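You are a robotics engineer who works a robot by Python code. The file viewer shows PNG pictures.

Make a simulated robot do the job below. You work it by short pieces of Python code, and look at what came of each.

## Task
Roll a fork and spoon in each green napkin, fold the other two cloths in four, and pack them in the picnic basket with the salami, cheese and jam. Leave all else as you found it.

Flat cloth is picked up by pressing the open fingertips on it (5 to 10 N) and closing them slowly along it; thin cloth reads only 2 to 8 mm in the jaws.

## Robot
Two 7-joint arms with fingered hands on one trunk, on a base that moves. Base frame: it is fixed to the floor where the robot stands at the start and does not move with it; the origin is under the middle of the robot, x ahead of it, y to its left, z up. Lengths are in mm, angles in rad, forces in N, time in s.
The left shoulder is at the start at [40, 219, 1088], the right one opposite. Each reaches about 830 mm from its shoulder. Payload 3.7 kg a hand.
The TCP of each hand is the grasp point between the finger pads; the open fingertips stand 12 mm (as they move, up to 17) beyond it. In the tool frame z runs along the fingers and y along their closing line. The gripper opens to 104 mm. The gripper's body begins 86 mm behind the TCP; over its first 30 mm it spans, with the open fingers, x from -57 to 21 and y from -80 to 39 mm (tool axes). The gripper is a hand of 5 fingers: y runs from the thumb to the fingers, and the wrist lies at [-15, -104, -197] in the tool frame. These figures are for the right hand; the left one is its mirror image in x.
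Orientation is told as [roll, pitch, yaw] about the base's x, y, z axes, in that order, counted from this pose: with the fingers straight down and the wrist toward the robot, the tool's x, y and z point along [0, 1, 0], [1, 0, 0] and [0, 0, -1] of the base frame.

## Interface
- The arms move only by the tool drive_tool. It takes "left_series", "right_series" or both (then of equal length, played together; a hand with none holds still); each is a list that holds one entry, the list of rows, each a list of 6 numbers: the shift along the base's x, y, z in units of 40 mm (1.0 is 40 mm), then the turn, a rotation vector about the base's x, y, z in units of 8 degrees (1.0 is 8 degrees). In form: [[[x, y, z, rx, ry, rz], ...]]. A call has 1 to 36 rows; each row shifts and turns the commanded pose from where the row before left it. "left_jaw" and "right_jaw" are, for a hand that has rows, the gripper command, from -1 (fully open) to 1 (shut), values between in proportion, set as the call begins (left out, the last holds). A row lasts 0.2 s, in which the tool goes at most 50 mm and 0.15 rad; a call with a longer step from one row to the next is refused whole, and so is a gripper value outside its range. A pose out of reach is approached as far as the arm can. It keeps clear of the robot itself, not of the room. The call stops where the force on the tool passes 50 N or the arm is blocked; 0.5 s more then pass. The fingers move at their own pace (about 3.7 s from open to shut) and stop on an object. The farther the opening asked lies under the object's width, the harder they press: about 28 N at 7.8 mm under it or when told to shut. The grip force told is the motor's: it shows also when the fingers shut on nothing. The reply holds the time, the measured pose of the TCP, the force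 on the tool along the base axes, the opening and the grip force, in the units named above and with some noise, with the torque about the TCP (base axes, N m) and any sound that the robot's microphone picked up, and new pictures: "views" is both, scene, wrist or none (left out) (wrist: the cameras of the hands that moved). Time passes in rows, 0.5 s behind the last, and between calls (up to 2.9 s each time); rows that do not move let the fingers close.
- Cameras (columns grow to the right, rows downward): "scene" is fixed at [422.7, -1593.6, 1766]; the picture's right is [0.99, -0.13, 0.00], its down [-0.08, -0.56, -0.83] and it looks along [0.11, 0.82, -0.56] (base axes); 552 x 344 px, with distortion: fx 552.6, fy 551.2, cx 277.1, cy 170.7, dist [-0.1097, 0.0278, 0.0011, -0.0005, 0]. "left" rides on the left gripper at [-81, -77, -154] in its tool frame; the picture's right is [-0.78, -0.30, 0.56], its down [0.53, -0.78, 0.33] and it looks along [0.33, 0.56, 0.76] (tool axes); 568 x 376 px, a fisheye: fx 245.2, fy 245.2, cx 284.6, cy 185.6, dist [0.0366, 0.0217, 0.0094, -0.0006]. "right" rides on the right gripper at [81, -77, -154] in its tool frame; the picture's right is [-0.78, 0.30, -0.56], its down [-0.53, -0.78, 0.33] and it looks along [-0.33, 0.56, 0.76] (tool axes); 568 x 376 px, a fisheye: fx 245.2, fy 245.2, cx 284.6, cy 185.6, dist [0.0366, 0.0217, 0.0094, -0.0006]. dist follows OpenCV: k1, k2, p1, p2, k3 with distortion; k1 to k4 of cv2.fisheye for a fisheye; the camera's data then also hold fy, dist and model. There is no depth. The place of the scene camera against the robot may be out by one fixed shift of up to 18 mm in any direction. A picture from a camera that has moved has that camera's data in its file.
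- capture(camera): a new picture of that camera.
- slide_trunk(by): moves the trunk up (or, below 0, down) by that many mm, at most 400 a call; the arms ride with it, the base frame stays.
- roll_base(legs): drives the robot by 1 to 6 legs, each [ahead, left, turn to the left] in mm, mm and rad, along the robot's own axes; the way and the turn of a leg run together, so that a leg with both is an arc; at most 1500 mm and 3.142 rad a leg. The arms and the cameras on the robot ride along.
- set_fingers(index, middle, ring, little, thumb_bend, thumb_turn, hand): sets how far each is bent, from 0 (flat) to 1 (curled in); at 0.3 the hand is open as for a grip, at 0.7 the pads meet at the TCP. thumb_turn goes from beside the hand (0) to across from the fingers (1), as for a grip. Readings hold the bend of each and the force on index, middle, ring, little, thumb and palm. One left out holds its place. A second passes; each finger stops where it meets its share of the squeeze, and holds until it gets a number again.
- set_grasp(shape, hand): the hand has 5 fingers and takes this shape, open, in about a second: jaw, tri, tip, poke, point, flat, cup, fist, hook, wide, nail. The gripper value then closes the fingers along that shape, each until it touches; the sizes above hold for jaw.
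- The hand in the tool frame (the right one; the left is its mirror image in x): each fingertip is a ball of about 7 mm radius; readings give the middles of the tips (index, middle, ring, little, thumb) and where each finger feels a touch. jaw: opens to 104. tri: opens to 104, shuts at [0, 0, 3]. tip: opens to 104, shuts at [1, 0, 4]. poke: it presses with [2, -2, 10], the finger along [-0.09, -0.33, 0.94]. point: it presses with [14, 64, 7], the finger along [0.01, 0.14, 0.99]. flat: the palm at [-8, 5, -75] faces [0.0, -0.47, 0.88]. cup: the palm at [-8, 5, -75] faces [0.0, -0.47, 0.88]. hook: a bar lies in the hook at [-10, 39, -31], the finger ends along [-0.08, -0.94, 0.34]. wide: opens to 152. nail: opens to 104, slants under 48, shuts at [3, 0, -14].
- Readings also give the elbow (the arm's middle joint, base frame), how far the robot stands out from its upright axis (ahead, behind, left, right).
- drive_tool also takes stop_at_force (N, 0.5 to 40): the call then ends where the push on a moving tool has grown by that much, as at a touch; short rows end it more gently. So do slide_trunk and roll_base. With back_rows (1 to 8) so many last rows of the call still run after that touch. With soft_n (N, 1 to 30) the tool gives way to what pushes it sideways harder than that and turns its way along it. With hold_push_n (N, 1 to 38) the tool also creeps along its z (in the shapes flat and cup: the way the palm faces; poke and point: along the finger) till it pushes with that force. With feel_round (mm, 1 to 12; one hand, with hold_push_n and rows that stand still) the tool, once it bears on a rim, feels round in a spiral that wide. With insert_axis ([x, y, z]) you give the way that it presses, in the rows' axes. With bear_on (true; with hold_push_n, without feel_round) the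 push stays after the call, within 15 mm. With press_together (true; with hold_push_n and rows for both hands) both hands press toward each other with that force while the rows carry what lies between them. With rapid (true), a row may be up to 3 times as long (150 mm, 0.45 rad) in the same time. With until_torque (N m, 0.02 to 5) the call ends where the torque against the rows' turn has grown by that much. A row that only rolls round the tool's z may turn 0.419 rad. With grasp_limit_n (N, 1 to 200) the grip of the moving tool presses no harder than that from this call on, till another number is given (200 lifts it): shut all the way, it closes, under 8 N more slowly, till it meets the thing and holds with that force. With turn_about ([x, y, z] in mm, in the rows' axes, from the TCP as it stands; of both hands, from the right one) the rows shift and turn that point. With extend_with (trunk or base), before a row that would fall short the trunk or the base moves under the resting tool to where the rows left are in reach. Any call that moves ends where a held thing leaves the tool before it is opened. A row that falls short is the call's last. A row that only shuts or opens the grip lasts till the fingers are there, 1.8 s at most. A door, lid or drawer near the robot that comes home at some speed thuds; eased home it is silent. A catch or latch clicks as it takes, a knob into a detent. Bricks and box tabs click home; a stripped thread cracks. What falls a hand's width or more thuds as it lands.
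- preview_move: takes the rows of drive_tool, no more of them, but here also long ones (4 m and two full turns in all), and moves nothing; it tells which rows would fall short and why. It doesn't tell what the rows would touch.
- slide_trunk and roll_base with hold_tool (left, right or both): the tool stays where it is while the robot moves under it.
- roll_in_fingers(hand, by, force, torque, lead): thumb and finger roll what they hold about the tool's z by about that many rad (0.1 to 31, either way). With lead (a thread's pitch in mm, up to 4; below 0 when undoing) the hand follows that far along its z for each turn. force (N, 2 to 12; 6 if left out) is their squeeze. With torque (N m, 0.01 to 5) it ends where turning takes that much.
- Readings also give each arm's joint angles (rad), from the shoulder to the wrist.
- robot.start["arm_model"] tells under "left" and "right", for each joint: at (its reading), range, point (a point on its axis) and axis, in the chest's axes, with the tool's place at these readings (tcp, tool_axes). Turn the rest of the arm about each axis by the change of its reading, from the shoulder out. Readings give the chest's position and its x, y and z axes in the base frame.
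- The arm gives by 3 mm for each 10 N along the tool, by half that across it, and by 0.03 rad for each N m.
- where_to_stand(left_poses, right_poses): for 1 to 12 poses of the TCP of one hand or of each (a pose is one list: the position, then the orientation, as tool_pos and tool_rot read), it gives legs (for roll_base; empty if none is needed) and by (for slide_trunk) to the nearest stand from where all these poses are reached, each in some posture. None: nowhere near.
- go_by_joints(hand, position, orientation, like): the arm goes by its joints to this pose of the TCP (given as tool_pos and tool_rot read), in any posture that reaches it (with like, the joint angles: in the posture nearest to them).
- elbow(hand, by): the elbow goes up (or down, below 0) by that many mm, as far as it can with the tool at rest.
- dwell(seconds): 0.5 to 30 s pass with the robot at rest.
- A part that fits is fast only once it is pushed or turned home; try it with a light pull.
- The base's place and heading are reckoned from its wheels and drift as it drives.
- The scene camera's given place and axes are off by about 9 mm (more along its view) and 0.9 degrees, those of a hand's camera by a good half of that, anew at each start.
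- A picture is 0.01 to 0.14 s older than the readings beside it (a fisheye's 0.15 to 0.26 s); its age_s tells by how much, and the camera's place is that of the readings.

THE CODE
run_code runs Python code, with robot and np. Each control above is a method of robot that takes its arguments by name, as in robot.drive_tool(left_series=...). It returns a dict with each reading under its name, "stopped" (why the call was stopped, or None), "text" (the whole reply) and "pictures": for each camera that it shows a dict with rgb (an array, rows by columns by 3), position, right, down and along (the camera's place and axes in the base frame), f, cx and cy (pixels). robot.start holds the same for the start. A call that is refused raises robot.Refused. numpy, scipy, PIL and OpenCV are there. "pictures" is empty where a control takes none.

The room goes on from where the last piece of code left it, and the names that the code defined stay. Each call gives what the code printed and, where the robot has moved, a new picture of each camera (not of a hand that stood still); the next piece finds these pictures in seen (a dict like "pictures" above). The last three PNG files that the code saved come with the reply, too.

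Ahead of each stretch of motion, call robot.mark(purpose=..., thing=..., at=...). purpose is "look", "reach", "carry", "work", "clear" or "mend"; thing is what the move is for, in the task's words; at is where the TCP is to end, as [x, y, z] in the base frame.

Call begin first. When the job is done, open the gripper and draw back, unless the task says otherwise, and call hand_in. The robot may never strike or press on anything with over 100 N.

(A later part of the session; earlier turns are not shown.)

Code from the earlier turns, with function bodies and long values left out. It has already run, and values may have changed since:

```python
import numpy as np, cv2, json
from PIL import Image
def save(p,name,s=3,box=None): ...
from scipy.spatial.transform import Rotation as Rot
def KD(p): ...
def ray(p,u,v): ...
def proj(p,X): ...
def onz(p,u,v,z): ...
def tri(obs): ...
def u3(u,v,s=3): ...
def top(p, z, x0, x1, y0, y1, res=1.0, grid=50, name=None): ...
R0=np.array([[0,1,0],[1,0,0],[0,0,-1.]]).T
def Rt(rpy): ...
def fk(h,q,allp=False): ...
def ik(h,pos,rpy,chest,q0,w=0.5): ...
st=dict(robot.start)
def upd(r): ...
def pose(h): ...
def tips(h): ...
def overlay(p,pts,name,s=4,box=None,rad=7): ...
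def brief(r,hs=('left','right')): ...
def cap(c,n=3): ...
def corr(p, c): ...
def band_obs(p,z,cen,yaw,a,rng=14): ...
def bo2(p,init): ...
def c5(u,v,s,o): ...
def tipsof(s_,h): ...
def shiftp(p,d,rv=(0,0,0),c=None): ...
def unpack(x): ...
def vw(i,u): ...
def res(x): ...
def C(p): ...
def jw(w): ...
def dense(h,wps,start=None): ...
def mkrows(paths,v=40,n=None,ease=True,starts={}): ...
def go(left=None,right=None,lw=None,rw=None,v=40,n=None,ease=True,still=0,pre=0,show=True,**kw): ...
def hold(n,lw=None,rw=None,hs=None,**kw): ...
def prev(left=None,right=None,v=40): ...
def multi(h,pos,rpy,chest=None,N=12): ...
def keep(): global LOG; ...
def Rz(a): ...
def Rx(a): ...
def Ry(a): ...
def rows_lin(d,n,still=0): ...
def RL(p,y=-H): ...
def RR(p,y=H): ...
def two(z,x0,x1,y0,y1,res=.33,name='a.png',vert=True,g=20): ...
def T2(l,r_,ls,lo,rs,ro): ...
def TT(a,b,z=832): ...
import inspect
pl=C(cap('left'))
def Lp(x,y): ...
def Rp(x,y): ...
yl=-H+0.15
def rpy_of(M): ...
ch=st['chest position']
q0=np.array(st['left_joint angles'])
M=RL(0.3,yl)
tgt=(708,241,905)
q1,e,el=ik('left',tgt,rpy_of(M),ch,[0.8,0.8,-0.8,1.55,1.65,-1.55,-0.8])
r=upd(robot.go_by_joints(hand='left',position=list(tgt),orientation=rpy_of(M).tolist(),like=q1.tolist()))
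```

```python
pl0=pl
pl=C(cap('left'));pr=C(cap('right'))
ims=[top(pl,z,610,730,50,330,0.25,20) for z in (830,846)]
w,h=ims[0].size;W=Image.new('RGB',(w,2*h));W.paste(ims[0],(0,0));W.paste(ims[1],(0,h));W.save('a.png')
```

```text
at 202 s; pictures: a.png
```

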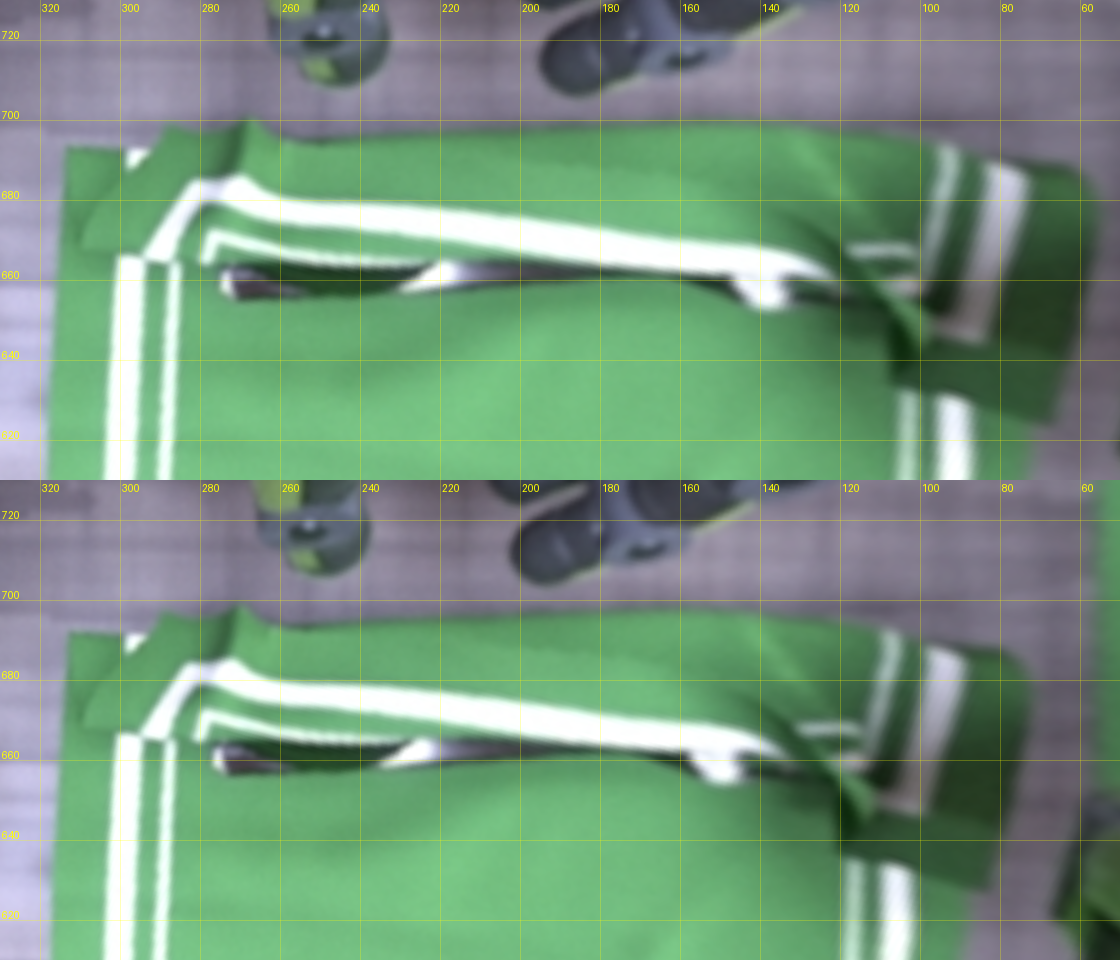

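```python
robot.mark(purpose='work',thing='green napkin',at=[630,238,843])
r=go(left=[((714,238,865),RL(0.3,yl)),((712,238,839),RL(0.3,yl))],right=[((580,95,895),RR(-0.1))],lw=36,v=22)
keep()
r=go(left=[((705,238,845),RL(0.3,yl)),((698,238,856),RL(0.3,yl)),((686,238,864),RL(0.22,yl)),((668,238,866),RL(0.12,yl))],v=8,ease=False,views='wrist')
pl=C(cap('left'));pr=C(cap('right'))
save(pl,'l.png',4,(220,70,420,330));save(pr,'r.png',3,(130,50,430,330))
```

```text
t 203.2 stopped None
  left [712.5, 237.8, 838.8] [-0.297, 0.042, -1.428] F [0.4, 0.3, 0.0] w 36.0 gf 0.2 ff [0.1, 0.1, 0.0, 0.0, 0.1, 0.0] q [0.71, 0.79, -0.76, 1.52, 1.65, -1.49, -0.87] el [498.0, 456.8, 1020.1]
  right [579.6, 94.7, 894.6] [-0.098, 0.005, 1.567] F [0.2, -0.2, -0.2] w 27.4 gf 0.2 ff [0.0, 0.0, 0.0, 0.0, 0.0, 0.0] q [1.0, 0.37, -1.39, 2.19, 0.93, -1.21, 0.12] el [594.0, -295.1, 1027.0]
t 205.8 stopped None
  left [667.3, 237.6, 867.1] [-0.119, 0.017, -1.421] F [0.3, 0.0, 0.2] w 36.0 gf 0.0 ff [0.0, 0.0, 0.1, 0.1, 0.0, 0.1] q [0.54, 1.0, -0.67, 1.91, 1.62, -1.31, -0.78] el [443.1, 501.1, 1040.1]
at 206 s; pictures: scene, right, left, l.png, r.png
```

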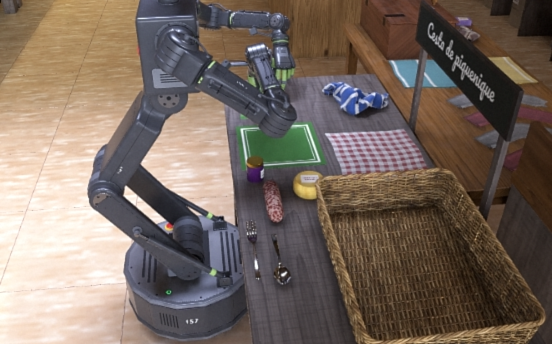

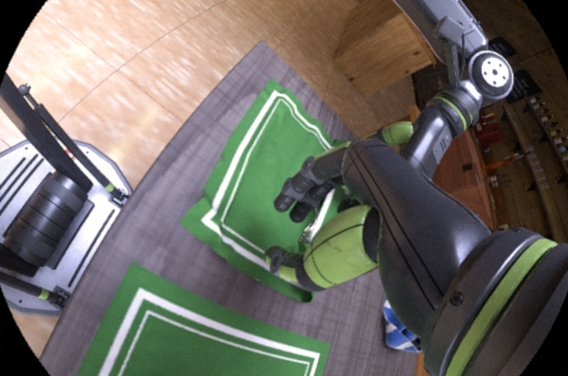

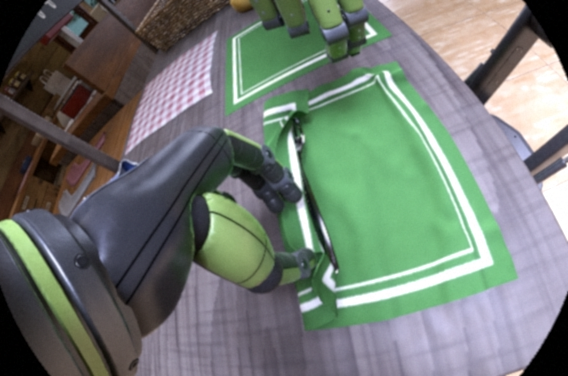

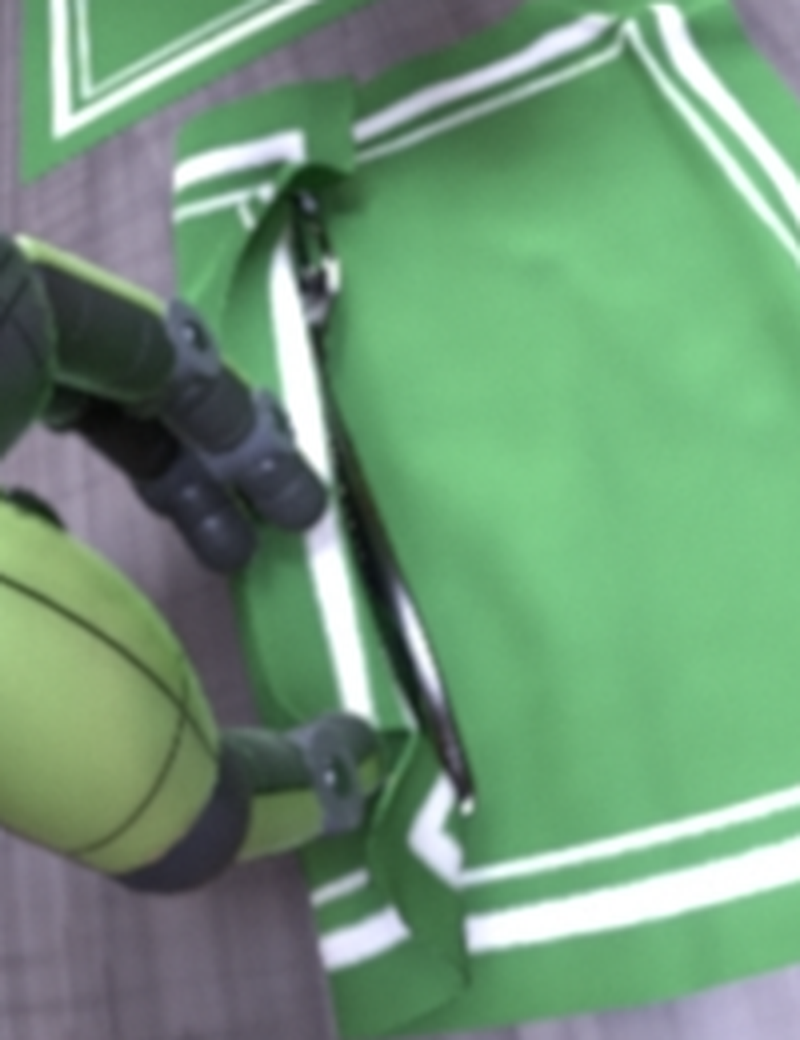

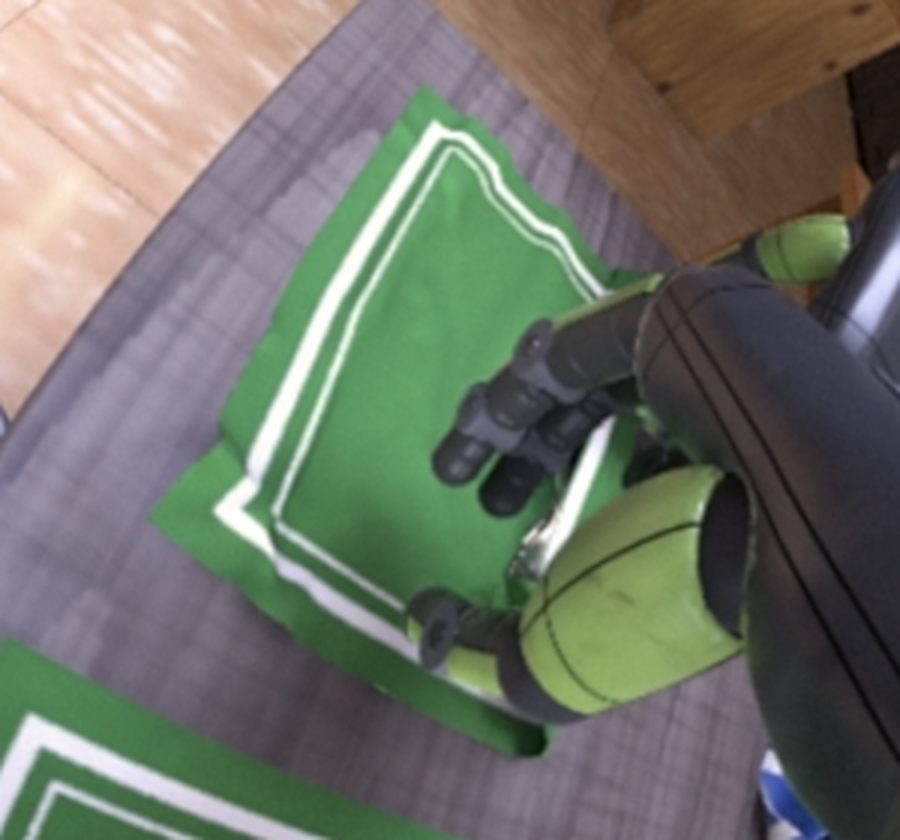

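```python
r=go(left=[((655,238,860),RL(0.05,yl)),((643,238,853),RL(0.0,yl)),((633,238,843),RL(0,yl)),((624,238,837),RL(0,yl))],v=8,ease=False)
pl=C(cap('left'));pr=C(cap('right'))
save(pl,'l.png',4,(200,70,420,330));save(pr,'r.png',3,(130,50,430,330))
```

```text
t 208.0 stopped None
  left [623.5, 237.7, 836.9] [0.002, 0.006, -1.417] F [0.2, -0.2, 0.2] w 36.0 gf 0.1 ff [0.0, 0.0, 0.0, 0.1, 0.0, 0.0] q [0.3, 1.15, -0.64, 2.1, 1.52, -1.05, -0.81] el [393.1, 525.0, 1057.9]
at 208 s; pictures: scene, left, l.png, r.png
```

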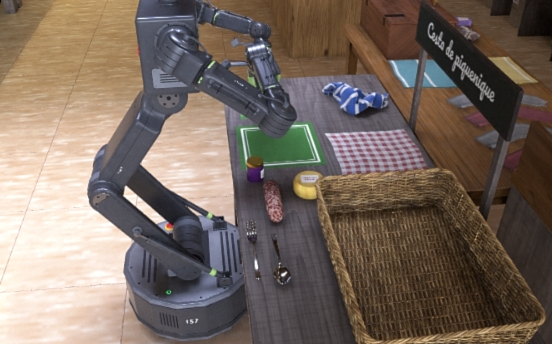

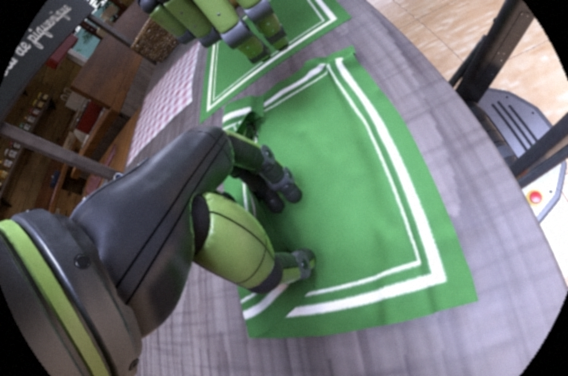

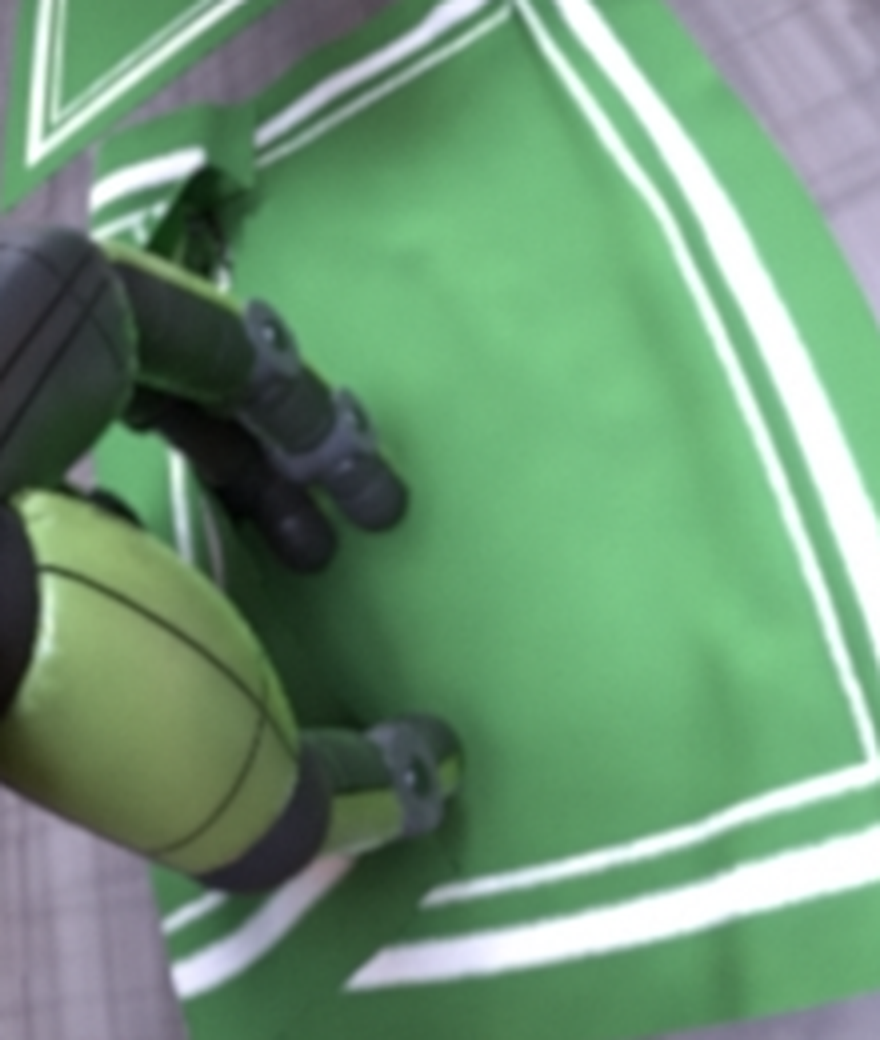

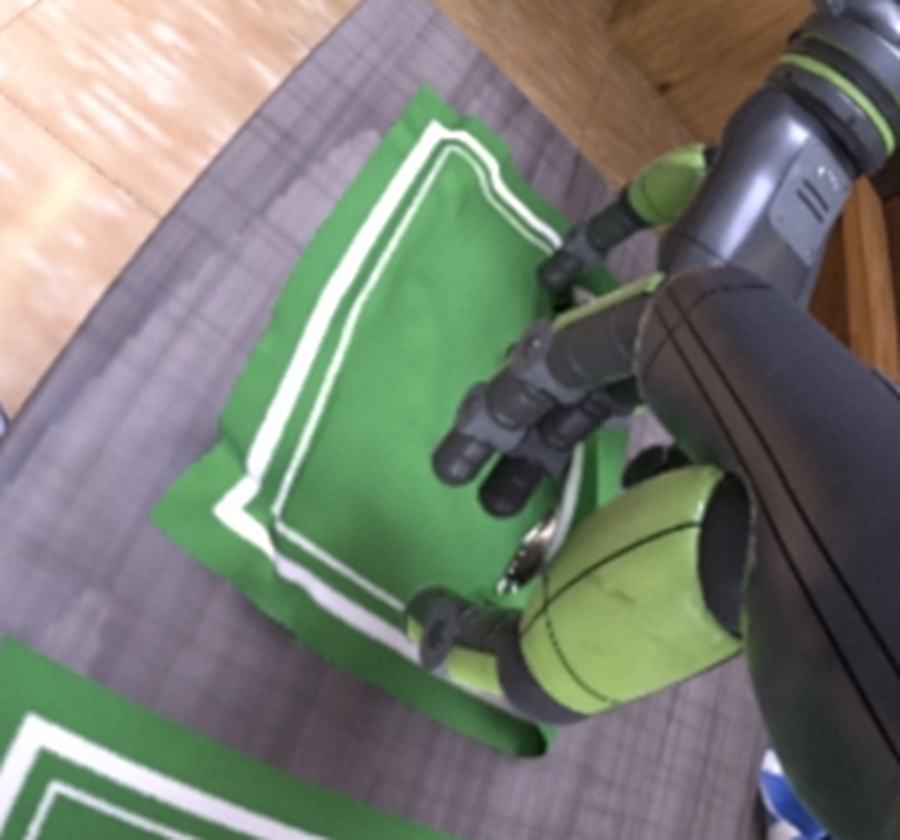

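```python
robot.mark(purpose='reach',thing='green napkin',at=[535,290,836])
r=go(left=[((605,245,850),RL(0,yl)),((545,285,875),RL(0))],right=[((560,100,885),RR(0)),((542,108,875),RR(0))],lw=31,rw=31,v=22)
pl=C(cap('left'));pr=C(cap('right'))
two(823,500,730,40,340,0.33,name='a.png',vert=True)
```

```text
t 209.0 stopped stopped in row 3 (left hand): the held thing left the tool; the commanded pose is now the measured one
  left [604.1, 246.0, 850.4] [-0.002, -0.007, -1.435] F [0.3, -0.2, 0.3] w 28.6 gf 0.2 ff [0.0, 0.1, 0.1, 0.0, 0.0, 0.0] q [0.25, 1.25, -0.61, 2.17, 1.59, -1.0, -0.84] el [379.1, 537.0, 1083.1]
  right [559.8, 100.5, 884.7] [-0.012, 0.0, 1.574] F [-0.1, 0.2, 0.1] w 31.2 gf 0.1 ff [0.0, 0.0, 0.1, 0.0, 0.0, 0.0] q [0.96, 0.36, -1.4, 2.17, 0.97, -1.19, 0.12] el [589.9, -291.1, 1017.0]
at 209 s; pictures: scene, right, left, a.png
```

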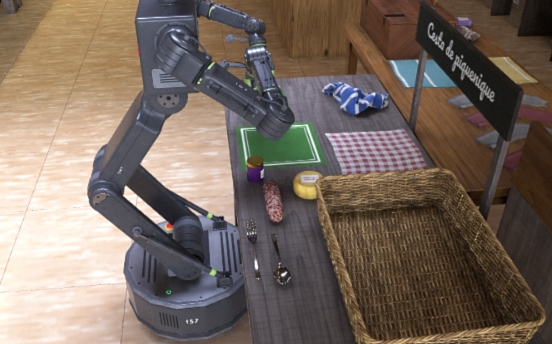

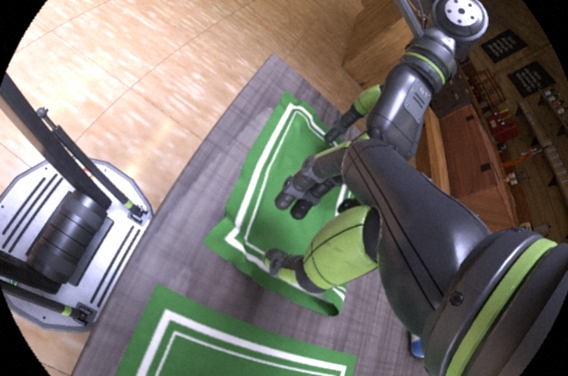

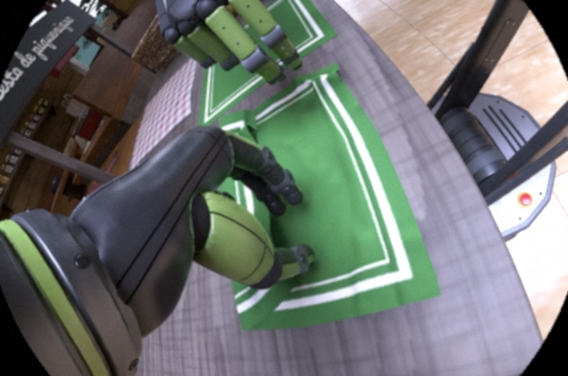

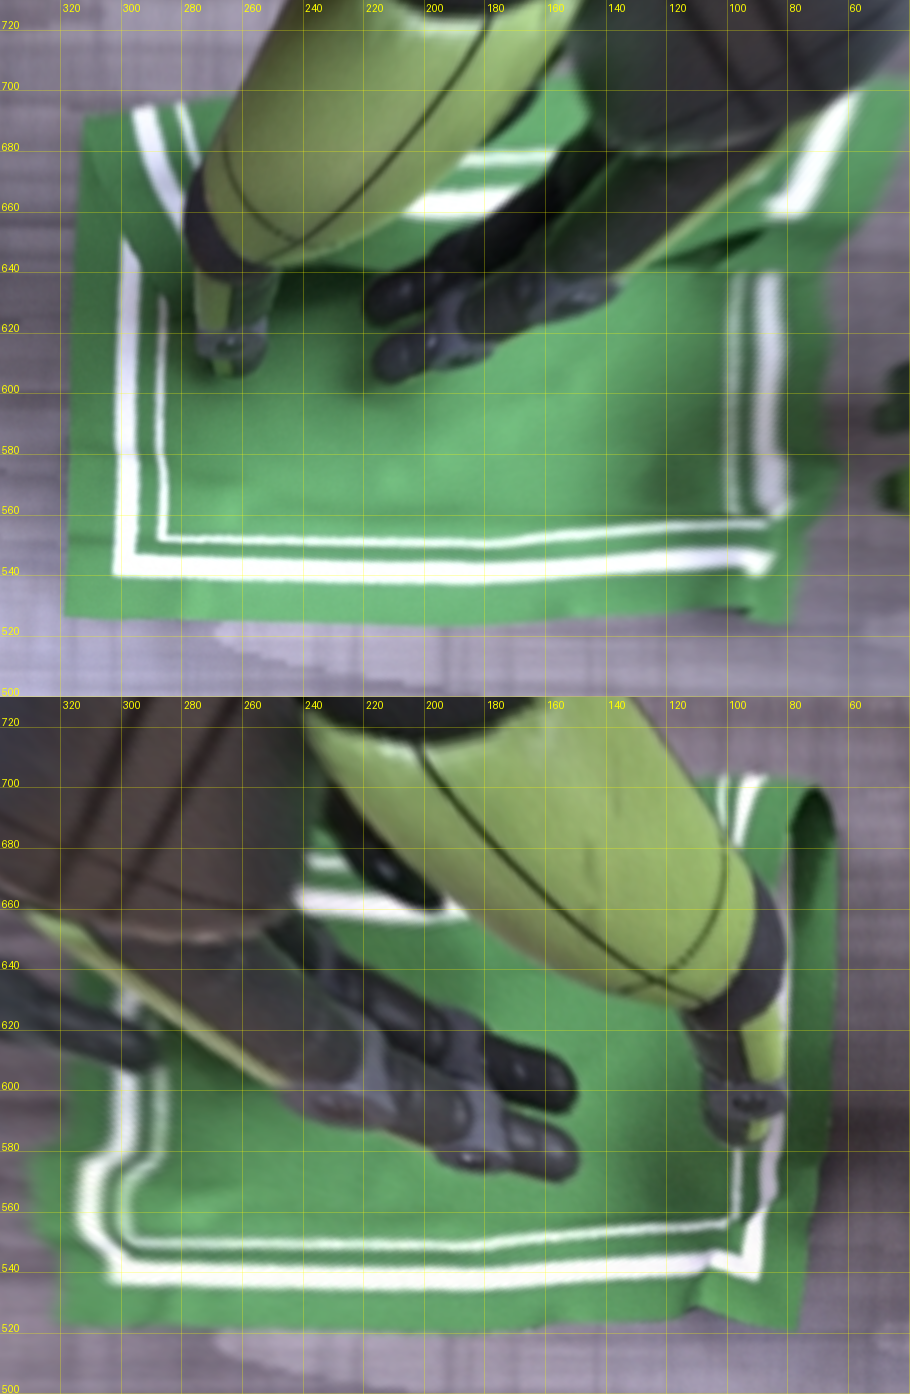

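```python
prev(left=[((545,287,870),RL(0)),((536,287.5,836),RL(0)),((590,275,900),RL(0.2)),((660,275,925),RL(0.55)),((720,275,895),RL(0.9))],
     right=[((542,108,870),RR(0)),((536,110,836),RR(0)),((590,122,900),RR(0.2)),((660,122,925),RR(0.55)),((720,122,895),RR(0.9))],v=35)
```

```text
every row is in reach
left fingertips at the last pose, as now bent (base frame): [[711.0, 252.0, 899.0], [722.0, 252.0, 885.0], [778.0, 282.0, 909.0], [790.0, 283.0, 905.0], [717.0, 298.0, 893.0]]
right fingertips at the last pose, as now bent (base frame): [[711.0, 144.0, 899.0], [722.0, 145.0, 885.0], [779.0, 115.0, 910.0], [791.0, 114.0, 905.0], [718.0, 99.0, 893.0]]
at 209 s; pictures: scene
```

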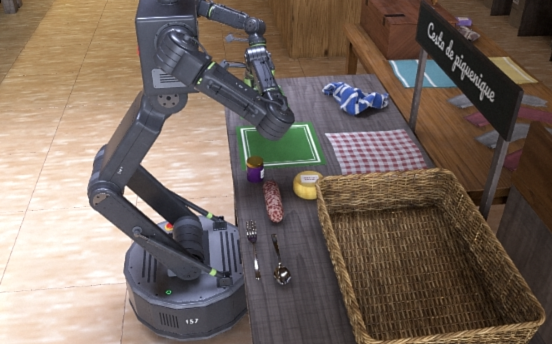

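```python
robot.mark(purpose='reach',thing='green napkin',at=[536,287,836])
r=go(left=[((560,275,866),RL(0)),((537,287.5,852),RL(0)),((536,287.5,836),RL(0))],right=[((545,106,870),RR(0)),((537,110,852),RR(0)),((537,110,836),RR(0))],v=18)
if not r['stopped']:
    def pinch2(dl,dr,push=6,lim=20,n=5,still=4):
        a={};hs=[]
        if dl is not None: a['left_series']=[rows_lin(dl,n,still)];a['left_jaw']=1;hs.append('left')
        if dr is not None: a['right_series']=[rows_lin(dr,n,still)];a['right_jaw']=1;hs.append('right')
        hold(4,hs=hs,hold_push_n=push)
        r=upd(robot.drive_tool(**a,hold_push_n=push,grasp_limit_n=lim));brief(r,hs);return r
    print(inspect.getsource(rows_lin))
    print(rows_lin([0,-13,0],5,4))
```

```text
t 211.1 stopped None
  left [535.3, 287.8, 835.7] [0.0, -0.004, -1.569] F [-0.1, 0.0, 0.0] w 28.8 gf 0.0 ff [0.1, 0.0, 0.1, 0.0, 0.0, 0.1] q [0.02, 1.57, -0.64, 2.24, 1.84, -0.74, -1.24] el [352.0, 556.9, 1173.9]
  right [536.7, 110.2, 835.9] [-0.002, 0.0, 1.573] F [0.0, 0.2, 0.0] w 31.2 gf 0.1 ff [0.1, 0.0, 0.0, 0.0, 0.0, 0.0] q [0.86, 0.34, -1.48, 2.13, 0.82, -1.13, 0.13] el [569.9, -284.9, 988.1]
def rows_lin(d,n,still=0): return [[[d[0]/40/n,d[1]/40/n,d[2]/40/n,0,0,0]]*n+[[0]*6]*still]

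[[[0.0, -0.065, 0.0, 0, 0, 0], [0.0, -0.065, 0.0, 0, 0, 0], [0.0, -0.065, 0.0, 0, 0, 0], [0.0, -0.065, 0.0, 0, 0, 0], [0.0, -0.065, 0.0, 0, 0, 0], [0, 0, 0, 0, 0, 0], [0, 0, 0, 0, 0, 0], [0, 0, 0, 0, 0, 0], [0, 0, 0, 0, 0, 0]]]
at 211 s; pictures: scene, right, left
```

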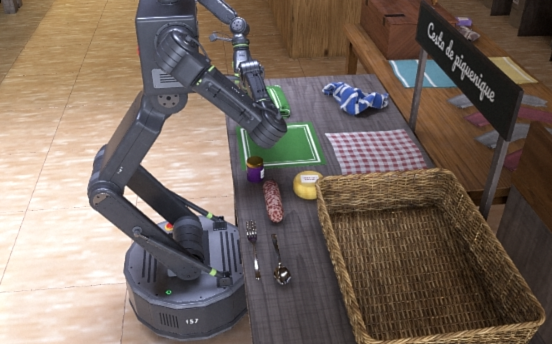

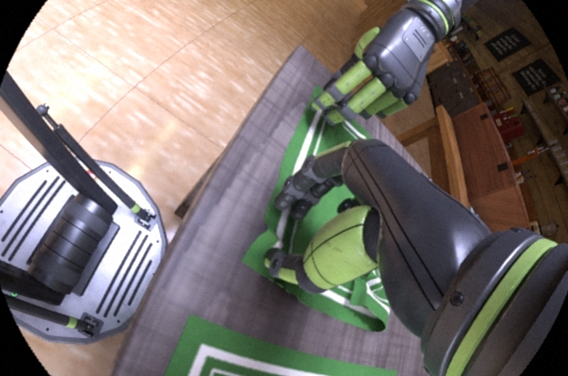

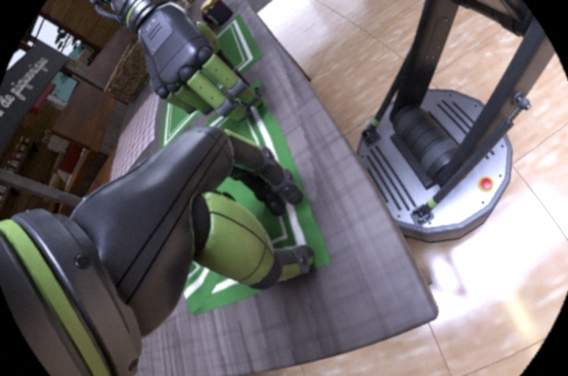

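```python
def pinch2(dl,dr,push=6,lim=20,n=5,still=4):
    a={};hs=[]
    if dl is not None: a['left_series']=rows_lin(dl,n,still);a['left_jaw']=1;hs.append('left')
    if dr is not None: a['right_series']=rows_lin(dr,n,still);a['right_jaw']=1;hs.append('right')
    hold(4,hs=hs,hold_push_n=push)
    r=upd(robot.drive_tool(**a,hold_push_n=push,grasp_limit_n=lim));brief(r,hs);return r
robot.mark(purpose='work',thing='green napkin',at=[720,275,895])
r=pinch2([0,-12,0],[0,13,0])
yL=st['left_tool_pos'][1];yR=st['right_tool_pos'][1]
r=go(left=[((545,yL,860),RL(0.05)),((580,yL,900),RL(0.2))],right=[((545,yR,860),RR(0.05)),((580,yR,900),RR(0.2))],v=16)
```

```text
t 212.4 stopped None
  left [535.7, 287.1, 833.1] [0.002, -0.005, -1.569] F [0.1, -0.2, 5.2] w 32.8 gf 0.0 ff [0.0, 0.1, 0.0, 0.0, 0.1, 0.0] q [0.02, 1.55, -0.64, 2.23, 1.84, -0.74, -1.24] el [352.0, 557.1, 1170.1]
  right [536.7, 110.7, 833.2] [-0.004, -0.005, 1.573] F [0.6, 0.0, 7.4] w 29.2 gf 0.1 ff [0.0, 0.0, 0.0, 0.0, 0.0, 0.0] q [0.85, 0.34, -1.49, 2.12, 0.82, -1.11, 0.12] el [568.0, -286.0, 987.0]
t 214.7 stopped None
  left [535.1, 274.5, 832.4] [0.002, -0.002, -1.569] F [0.2, -1.6, 4.5] w 2.4 gf 19.9 ff [0.1, 0.0, 0.0, 0.1, 0.1, 0.0] q [0.03, 1.51, -0.64, 2.26, 1.75, -0.77, -1.15] el [353.0, 556.0, 1157.0]
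  right [536.7, 123.8, 833.6] [-0.004, -0.003, 1.575] F [0.6, 0.5, 6.2] w 0.0 gf 19.9 ff [0.0, 0.0, 0.0, 0.0, 0.2, 0.0] q [0.85, 0.3, -1.49, 2.09, 0.81, -1.13, 0.13] el [572.0, -271.2, 985.1]
t 217.0 stopped None
  left [580.6, 275.7, 898.4] [-0.199, 0.004, -1.573] F [0.2, 0.0, 0.0] w 0.0 gf 19.9 ff [0.1, 0.0, 0.0, 0.0, 0.0, 0.0] q [0.36, 1.27, -0.54, 2.09, 1.87, -1.34, -0.93] el [389.0, 540.0, 1096.0]
  right [580.3, 123.5, 897.4] [0.204, 0.002, 1.567] F [-0.1, 0.4, -0.1] w 0.0 gf 20.0 ff [0.0, 0.0, 0.0, 0.1, 0.1, 0.1] q [0.99, 0.28, -1.31, 1.94, 1.28, -1.19, 0.01] el [601.1, -267.1, 1021.9]
at 217 s; pictures: scene, right, left
```

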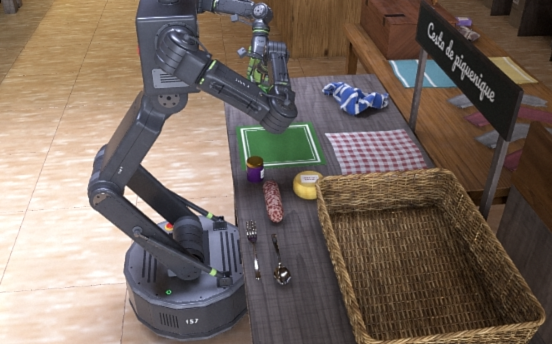

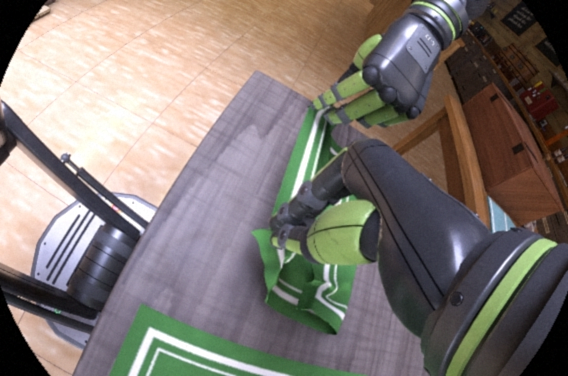

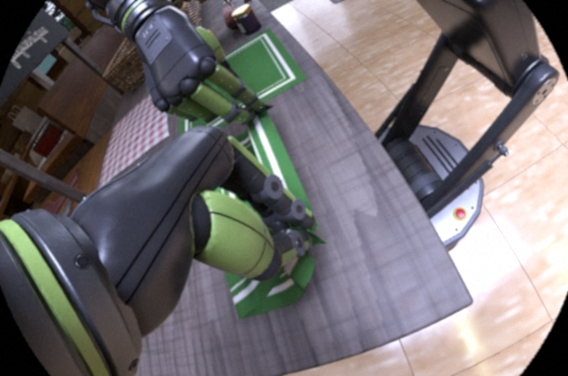

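```python
r=go(left=[((615,yL,910),RL(0.38)),((655,yL,912),RL(0.6)),((690,yL,902),RL(0.82)),((708,yL,888),RL(0.95))],right=[((615,yR,910),RR(0.38)),((655,yR,912),RR(0.6)),((690,yR,902),RR(0.82)),((708,yR,888),RR(0.95))],v=18)
pl=C(cap('left'));pr=C(cap('right'))
save(pl,'l.png',3,(130,40,470,360));save(pr,'r.png',3,(100,40,440,360))
```

```text
t 221.3 stopped None
  left [707.5, 274.7, 888.0] [-0.951, -0.004, -1.571] F [0.3, 0.8, -0.1] w 0.0 gf 20.0 ff [0.1, 0.0, 0.1, 0.0, 0.1, 0.0] q [1.16, 0.56, -1.38, 0.7, 2.22, -2.0, -1.04] el [593.0, 393.0, 1078.9]
  right [709.2, 123.8, 887.2] [0.949, 0.003, 1.575] F [-1.4, 2.5, -0.1] w 0.0 gf 20.2 ff [0.1, 0.1, 0.0, 0.1, 0.0, 0.1] q [1.21, -0.32, -1.19, 0.09, 2.02, -1.76, -0.87] el [615.9, -79.9, 1089.1]
at 221 s; pictures: scene, right, left, l.png, r.png
```

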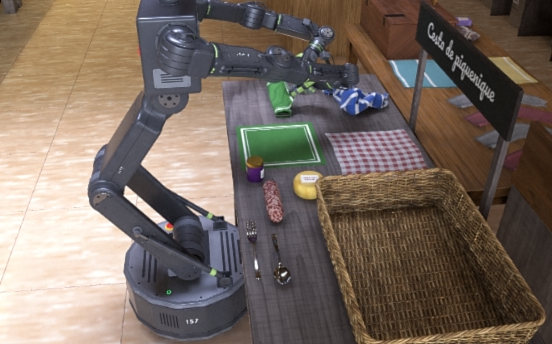

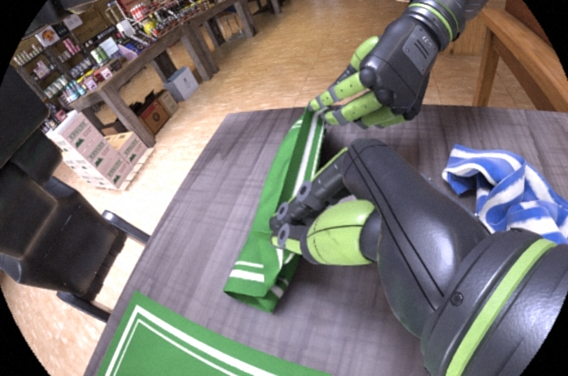

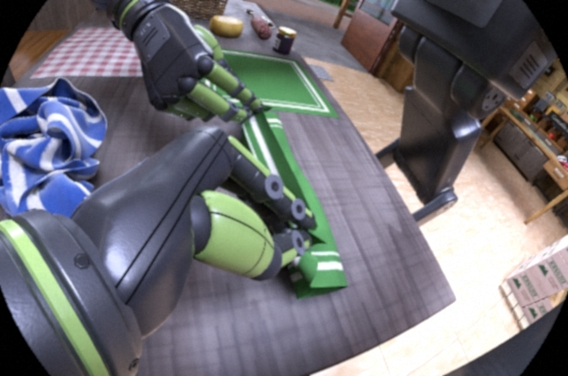

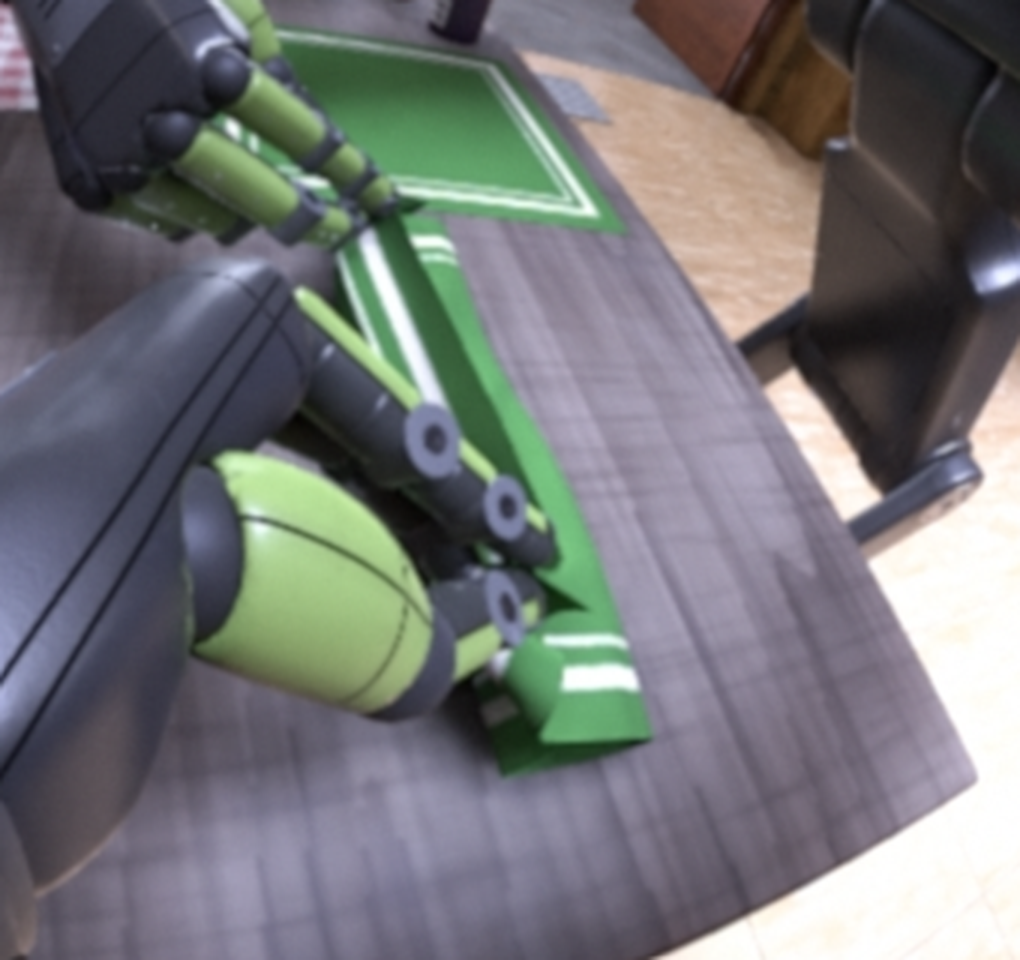

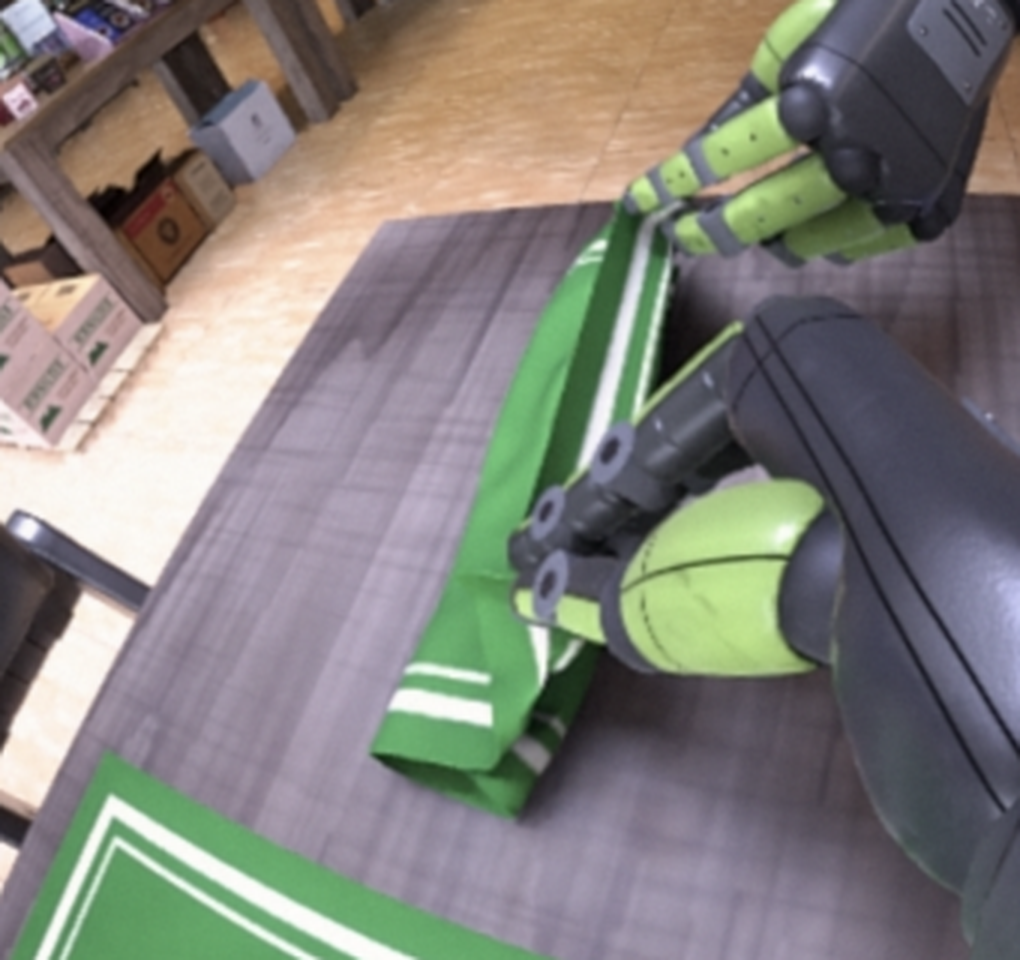

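```python
keep()
robot.mark(purpose='clear',thing='green napkin',at=[715,280,900])
r=hold(5,lw=24,rw=24)
pl=C(cap('left'));pr=C(cap('right'))
save(pl,'l.png',3,(130,40,470,360));save(pr,'r.png',3,(100,40,440,360))
```

```text
t 223.4 stopped None
  left [708.0, 274.8, 887.1] [-0.951, -0.004, -1.571] F [0.6, 1.1, 0.2] w 25.8 gf 0.1 ff [0.0, 0.1, 0.0, 0.0, 0.1, 0.0] q [1.16, 0.56, -1.38, 0.69, 2.21, -2.0, -1.04] el [594.1, 392.1, 1079.0]
  right [709.2, 123.7, 887.2] [0.949, 0.003, 1.572] F [-1.4, 2.3, -0.2] w 25.2 gf 0.0 ff [0.0, 0.1, 0.0, 0.1, 0.0, 0.1] q [1.21, -0.32, -1.19, 0.09, 2.02, -1.76, -0.87] el [615.9, -79.9, 1089.1]
at 223 s; pictures: scene, right, left, l.png, r.png
```

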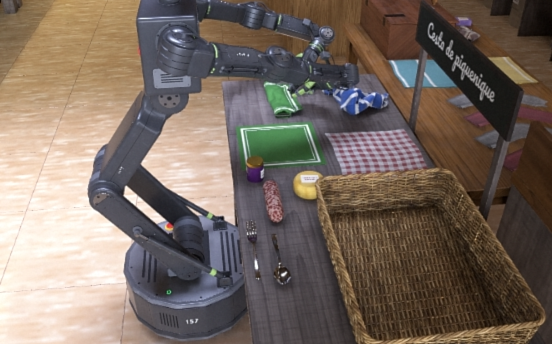

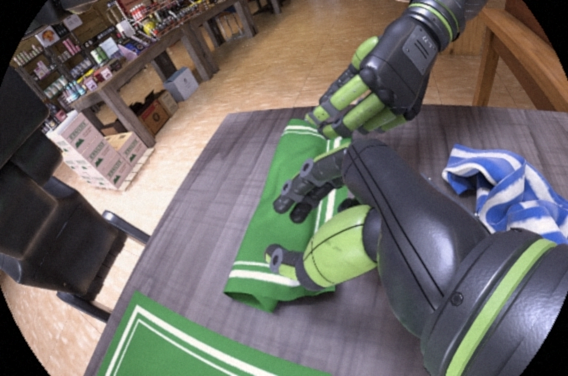

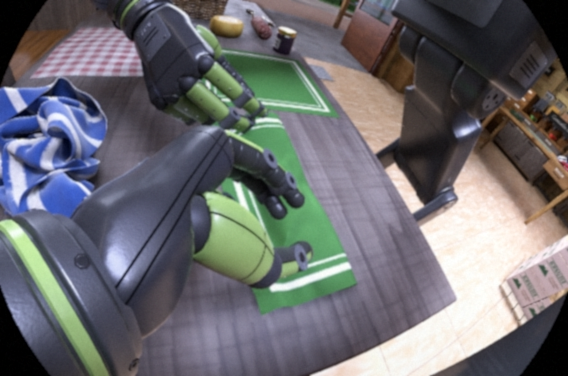

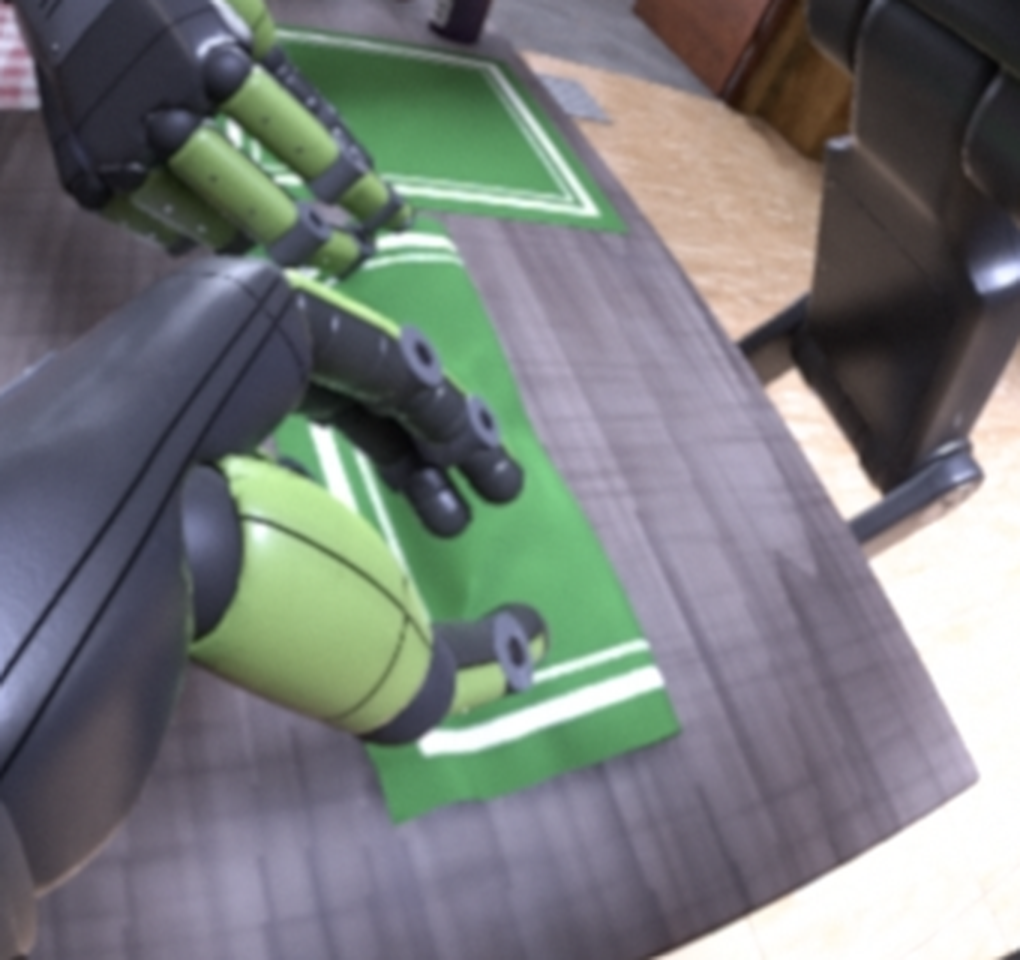

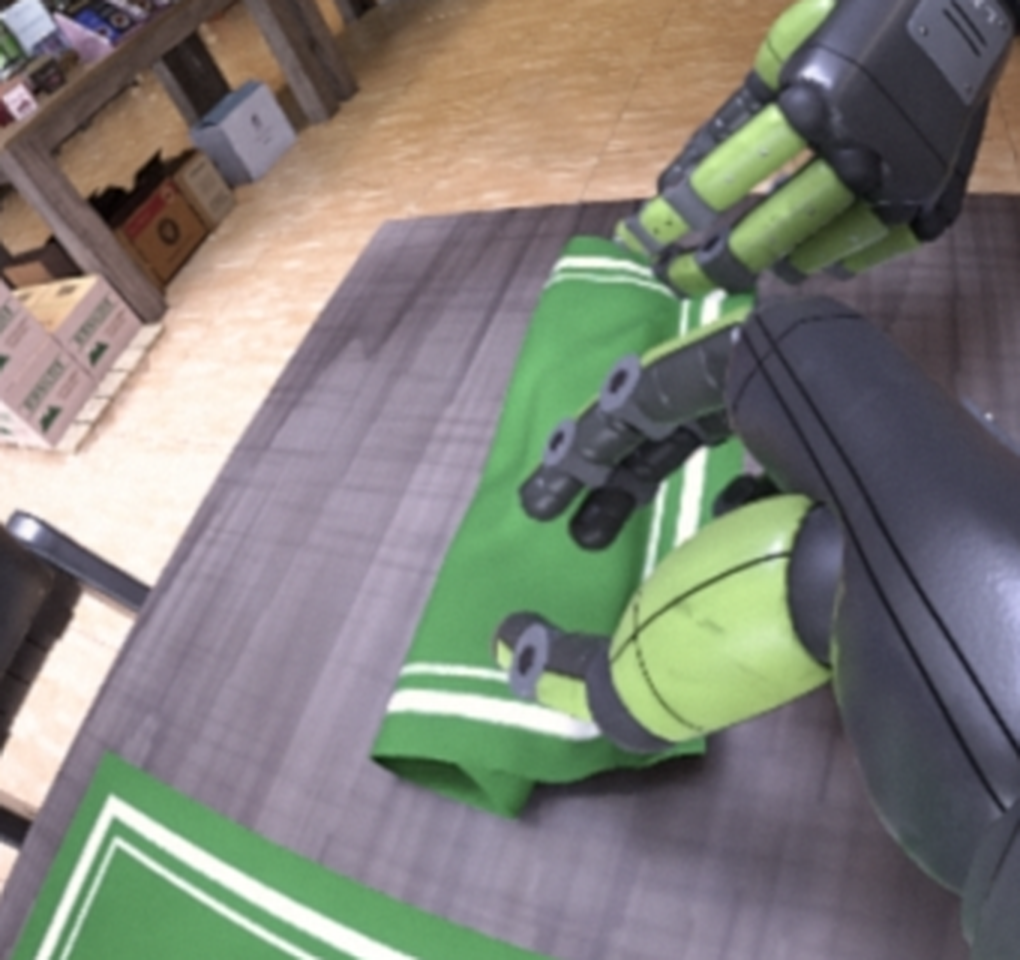

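```python
two(824,600,800,30,340,0.33,name='a.png',vert=True)
save(seen['scene'],'s.png',8,(230,60,340,150))
```

```text
at 223 s; pictures: a.png, s.png
```

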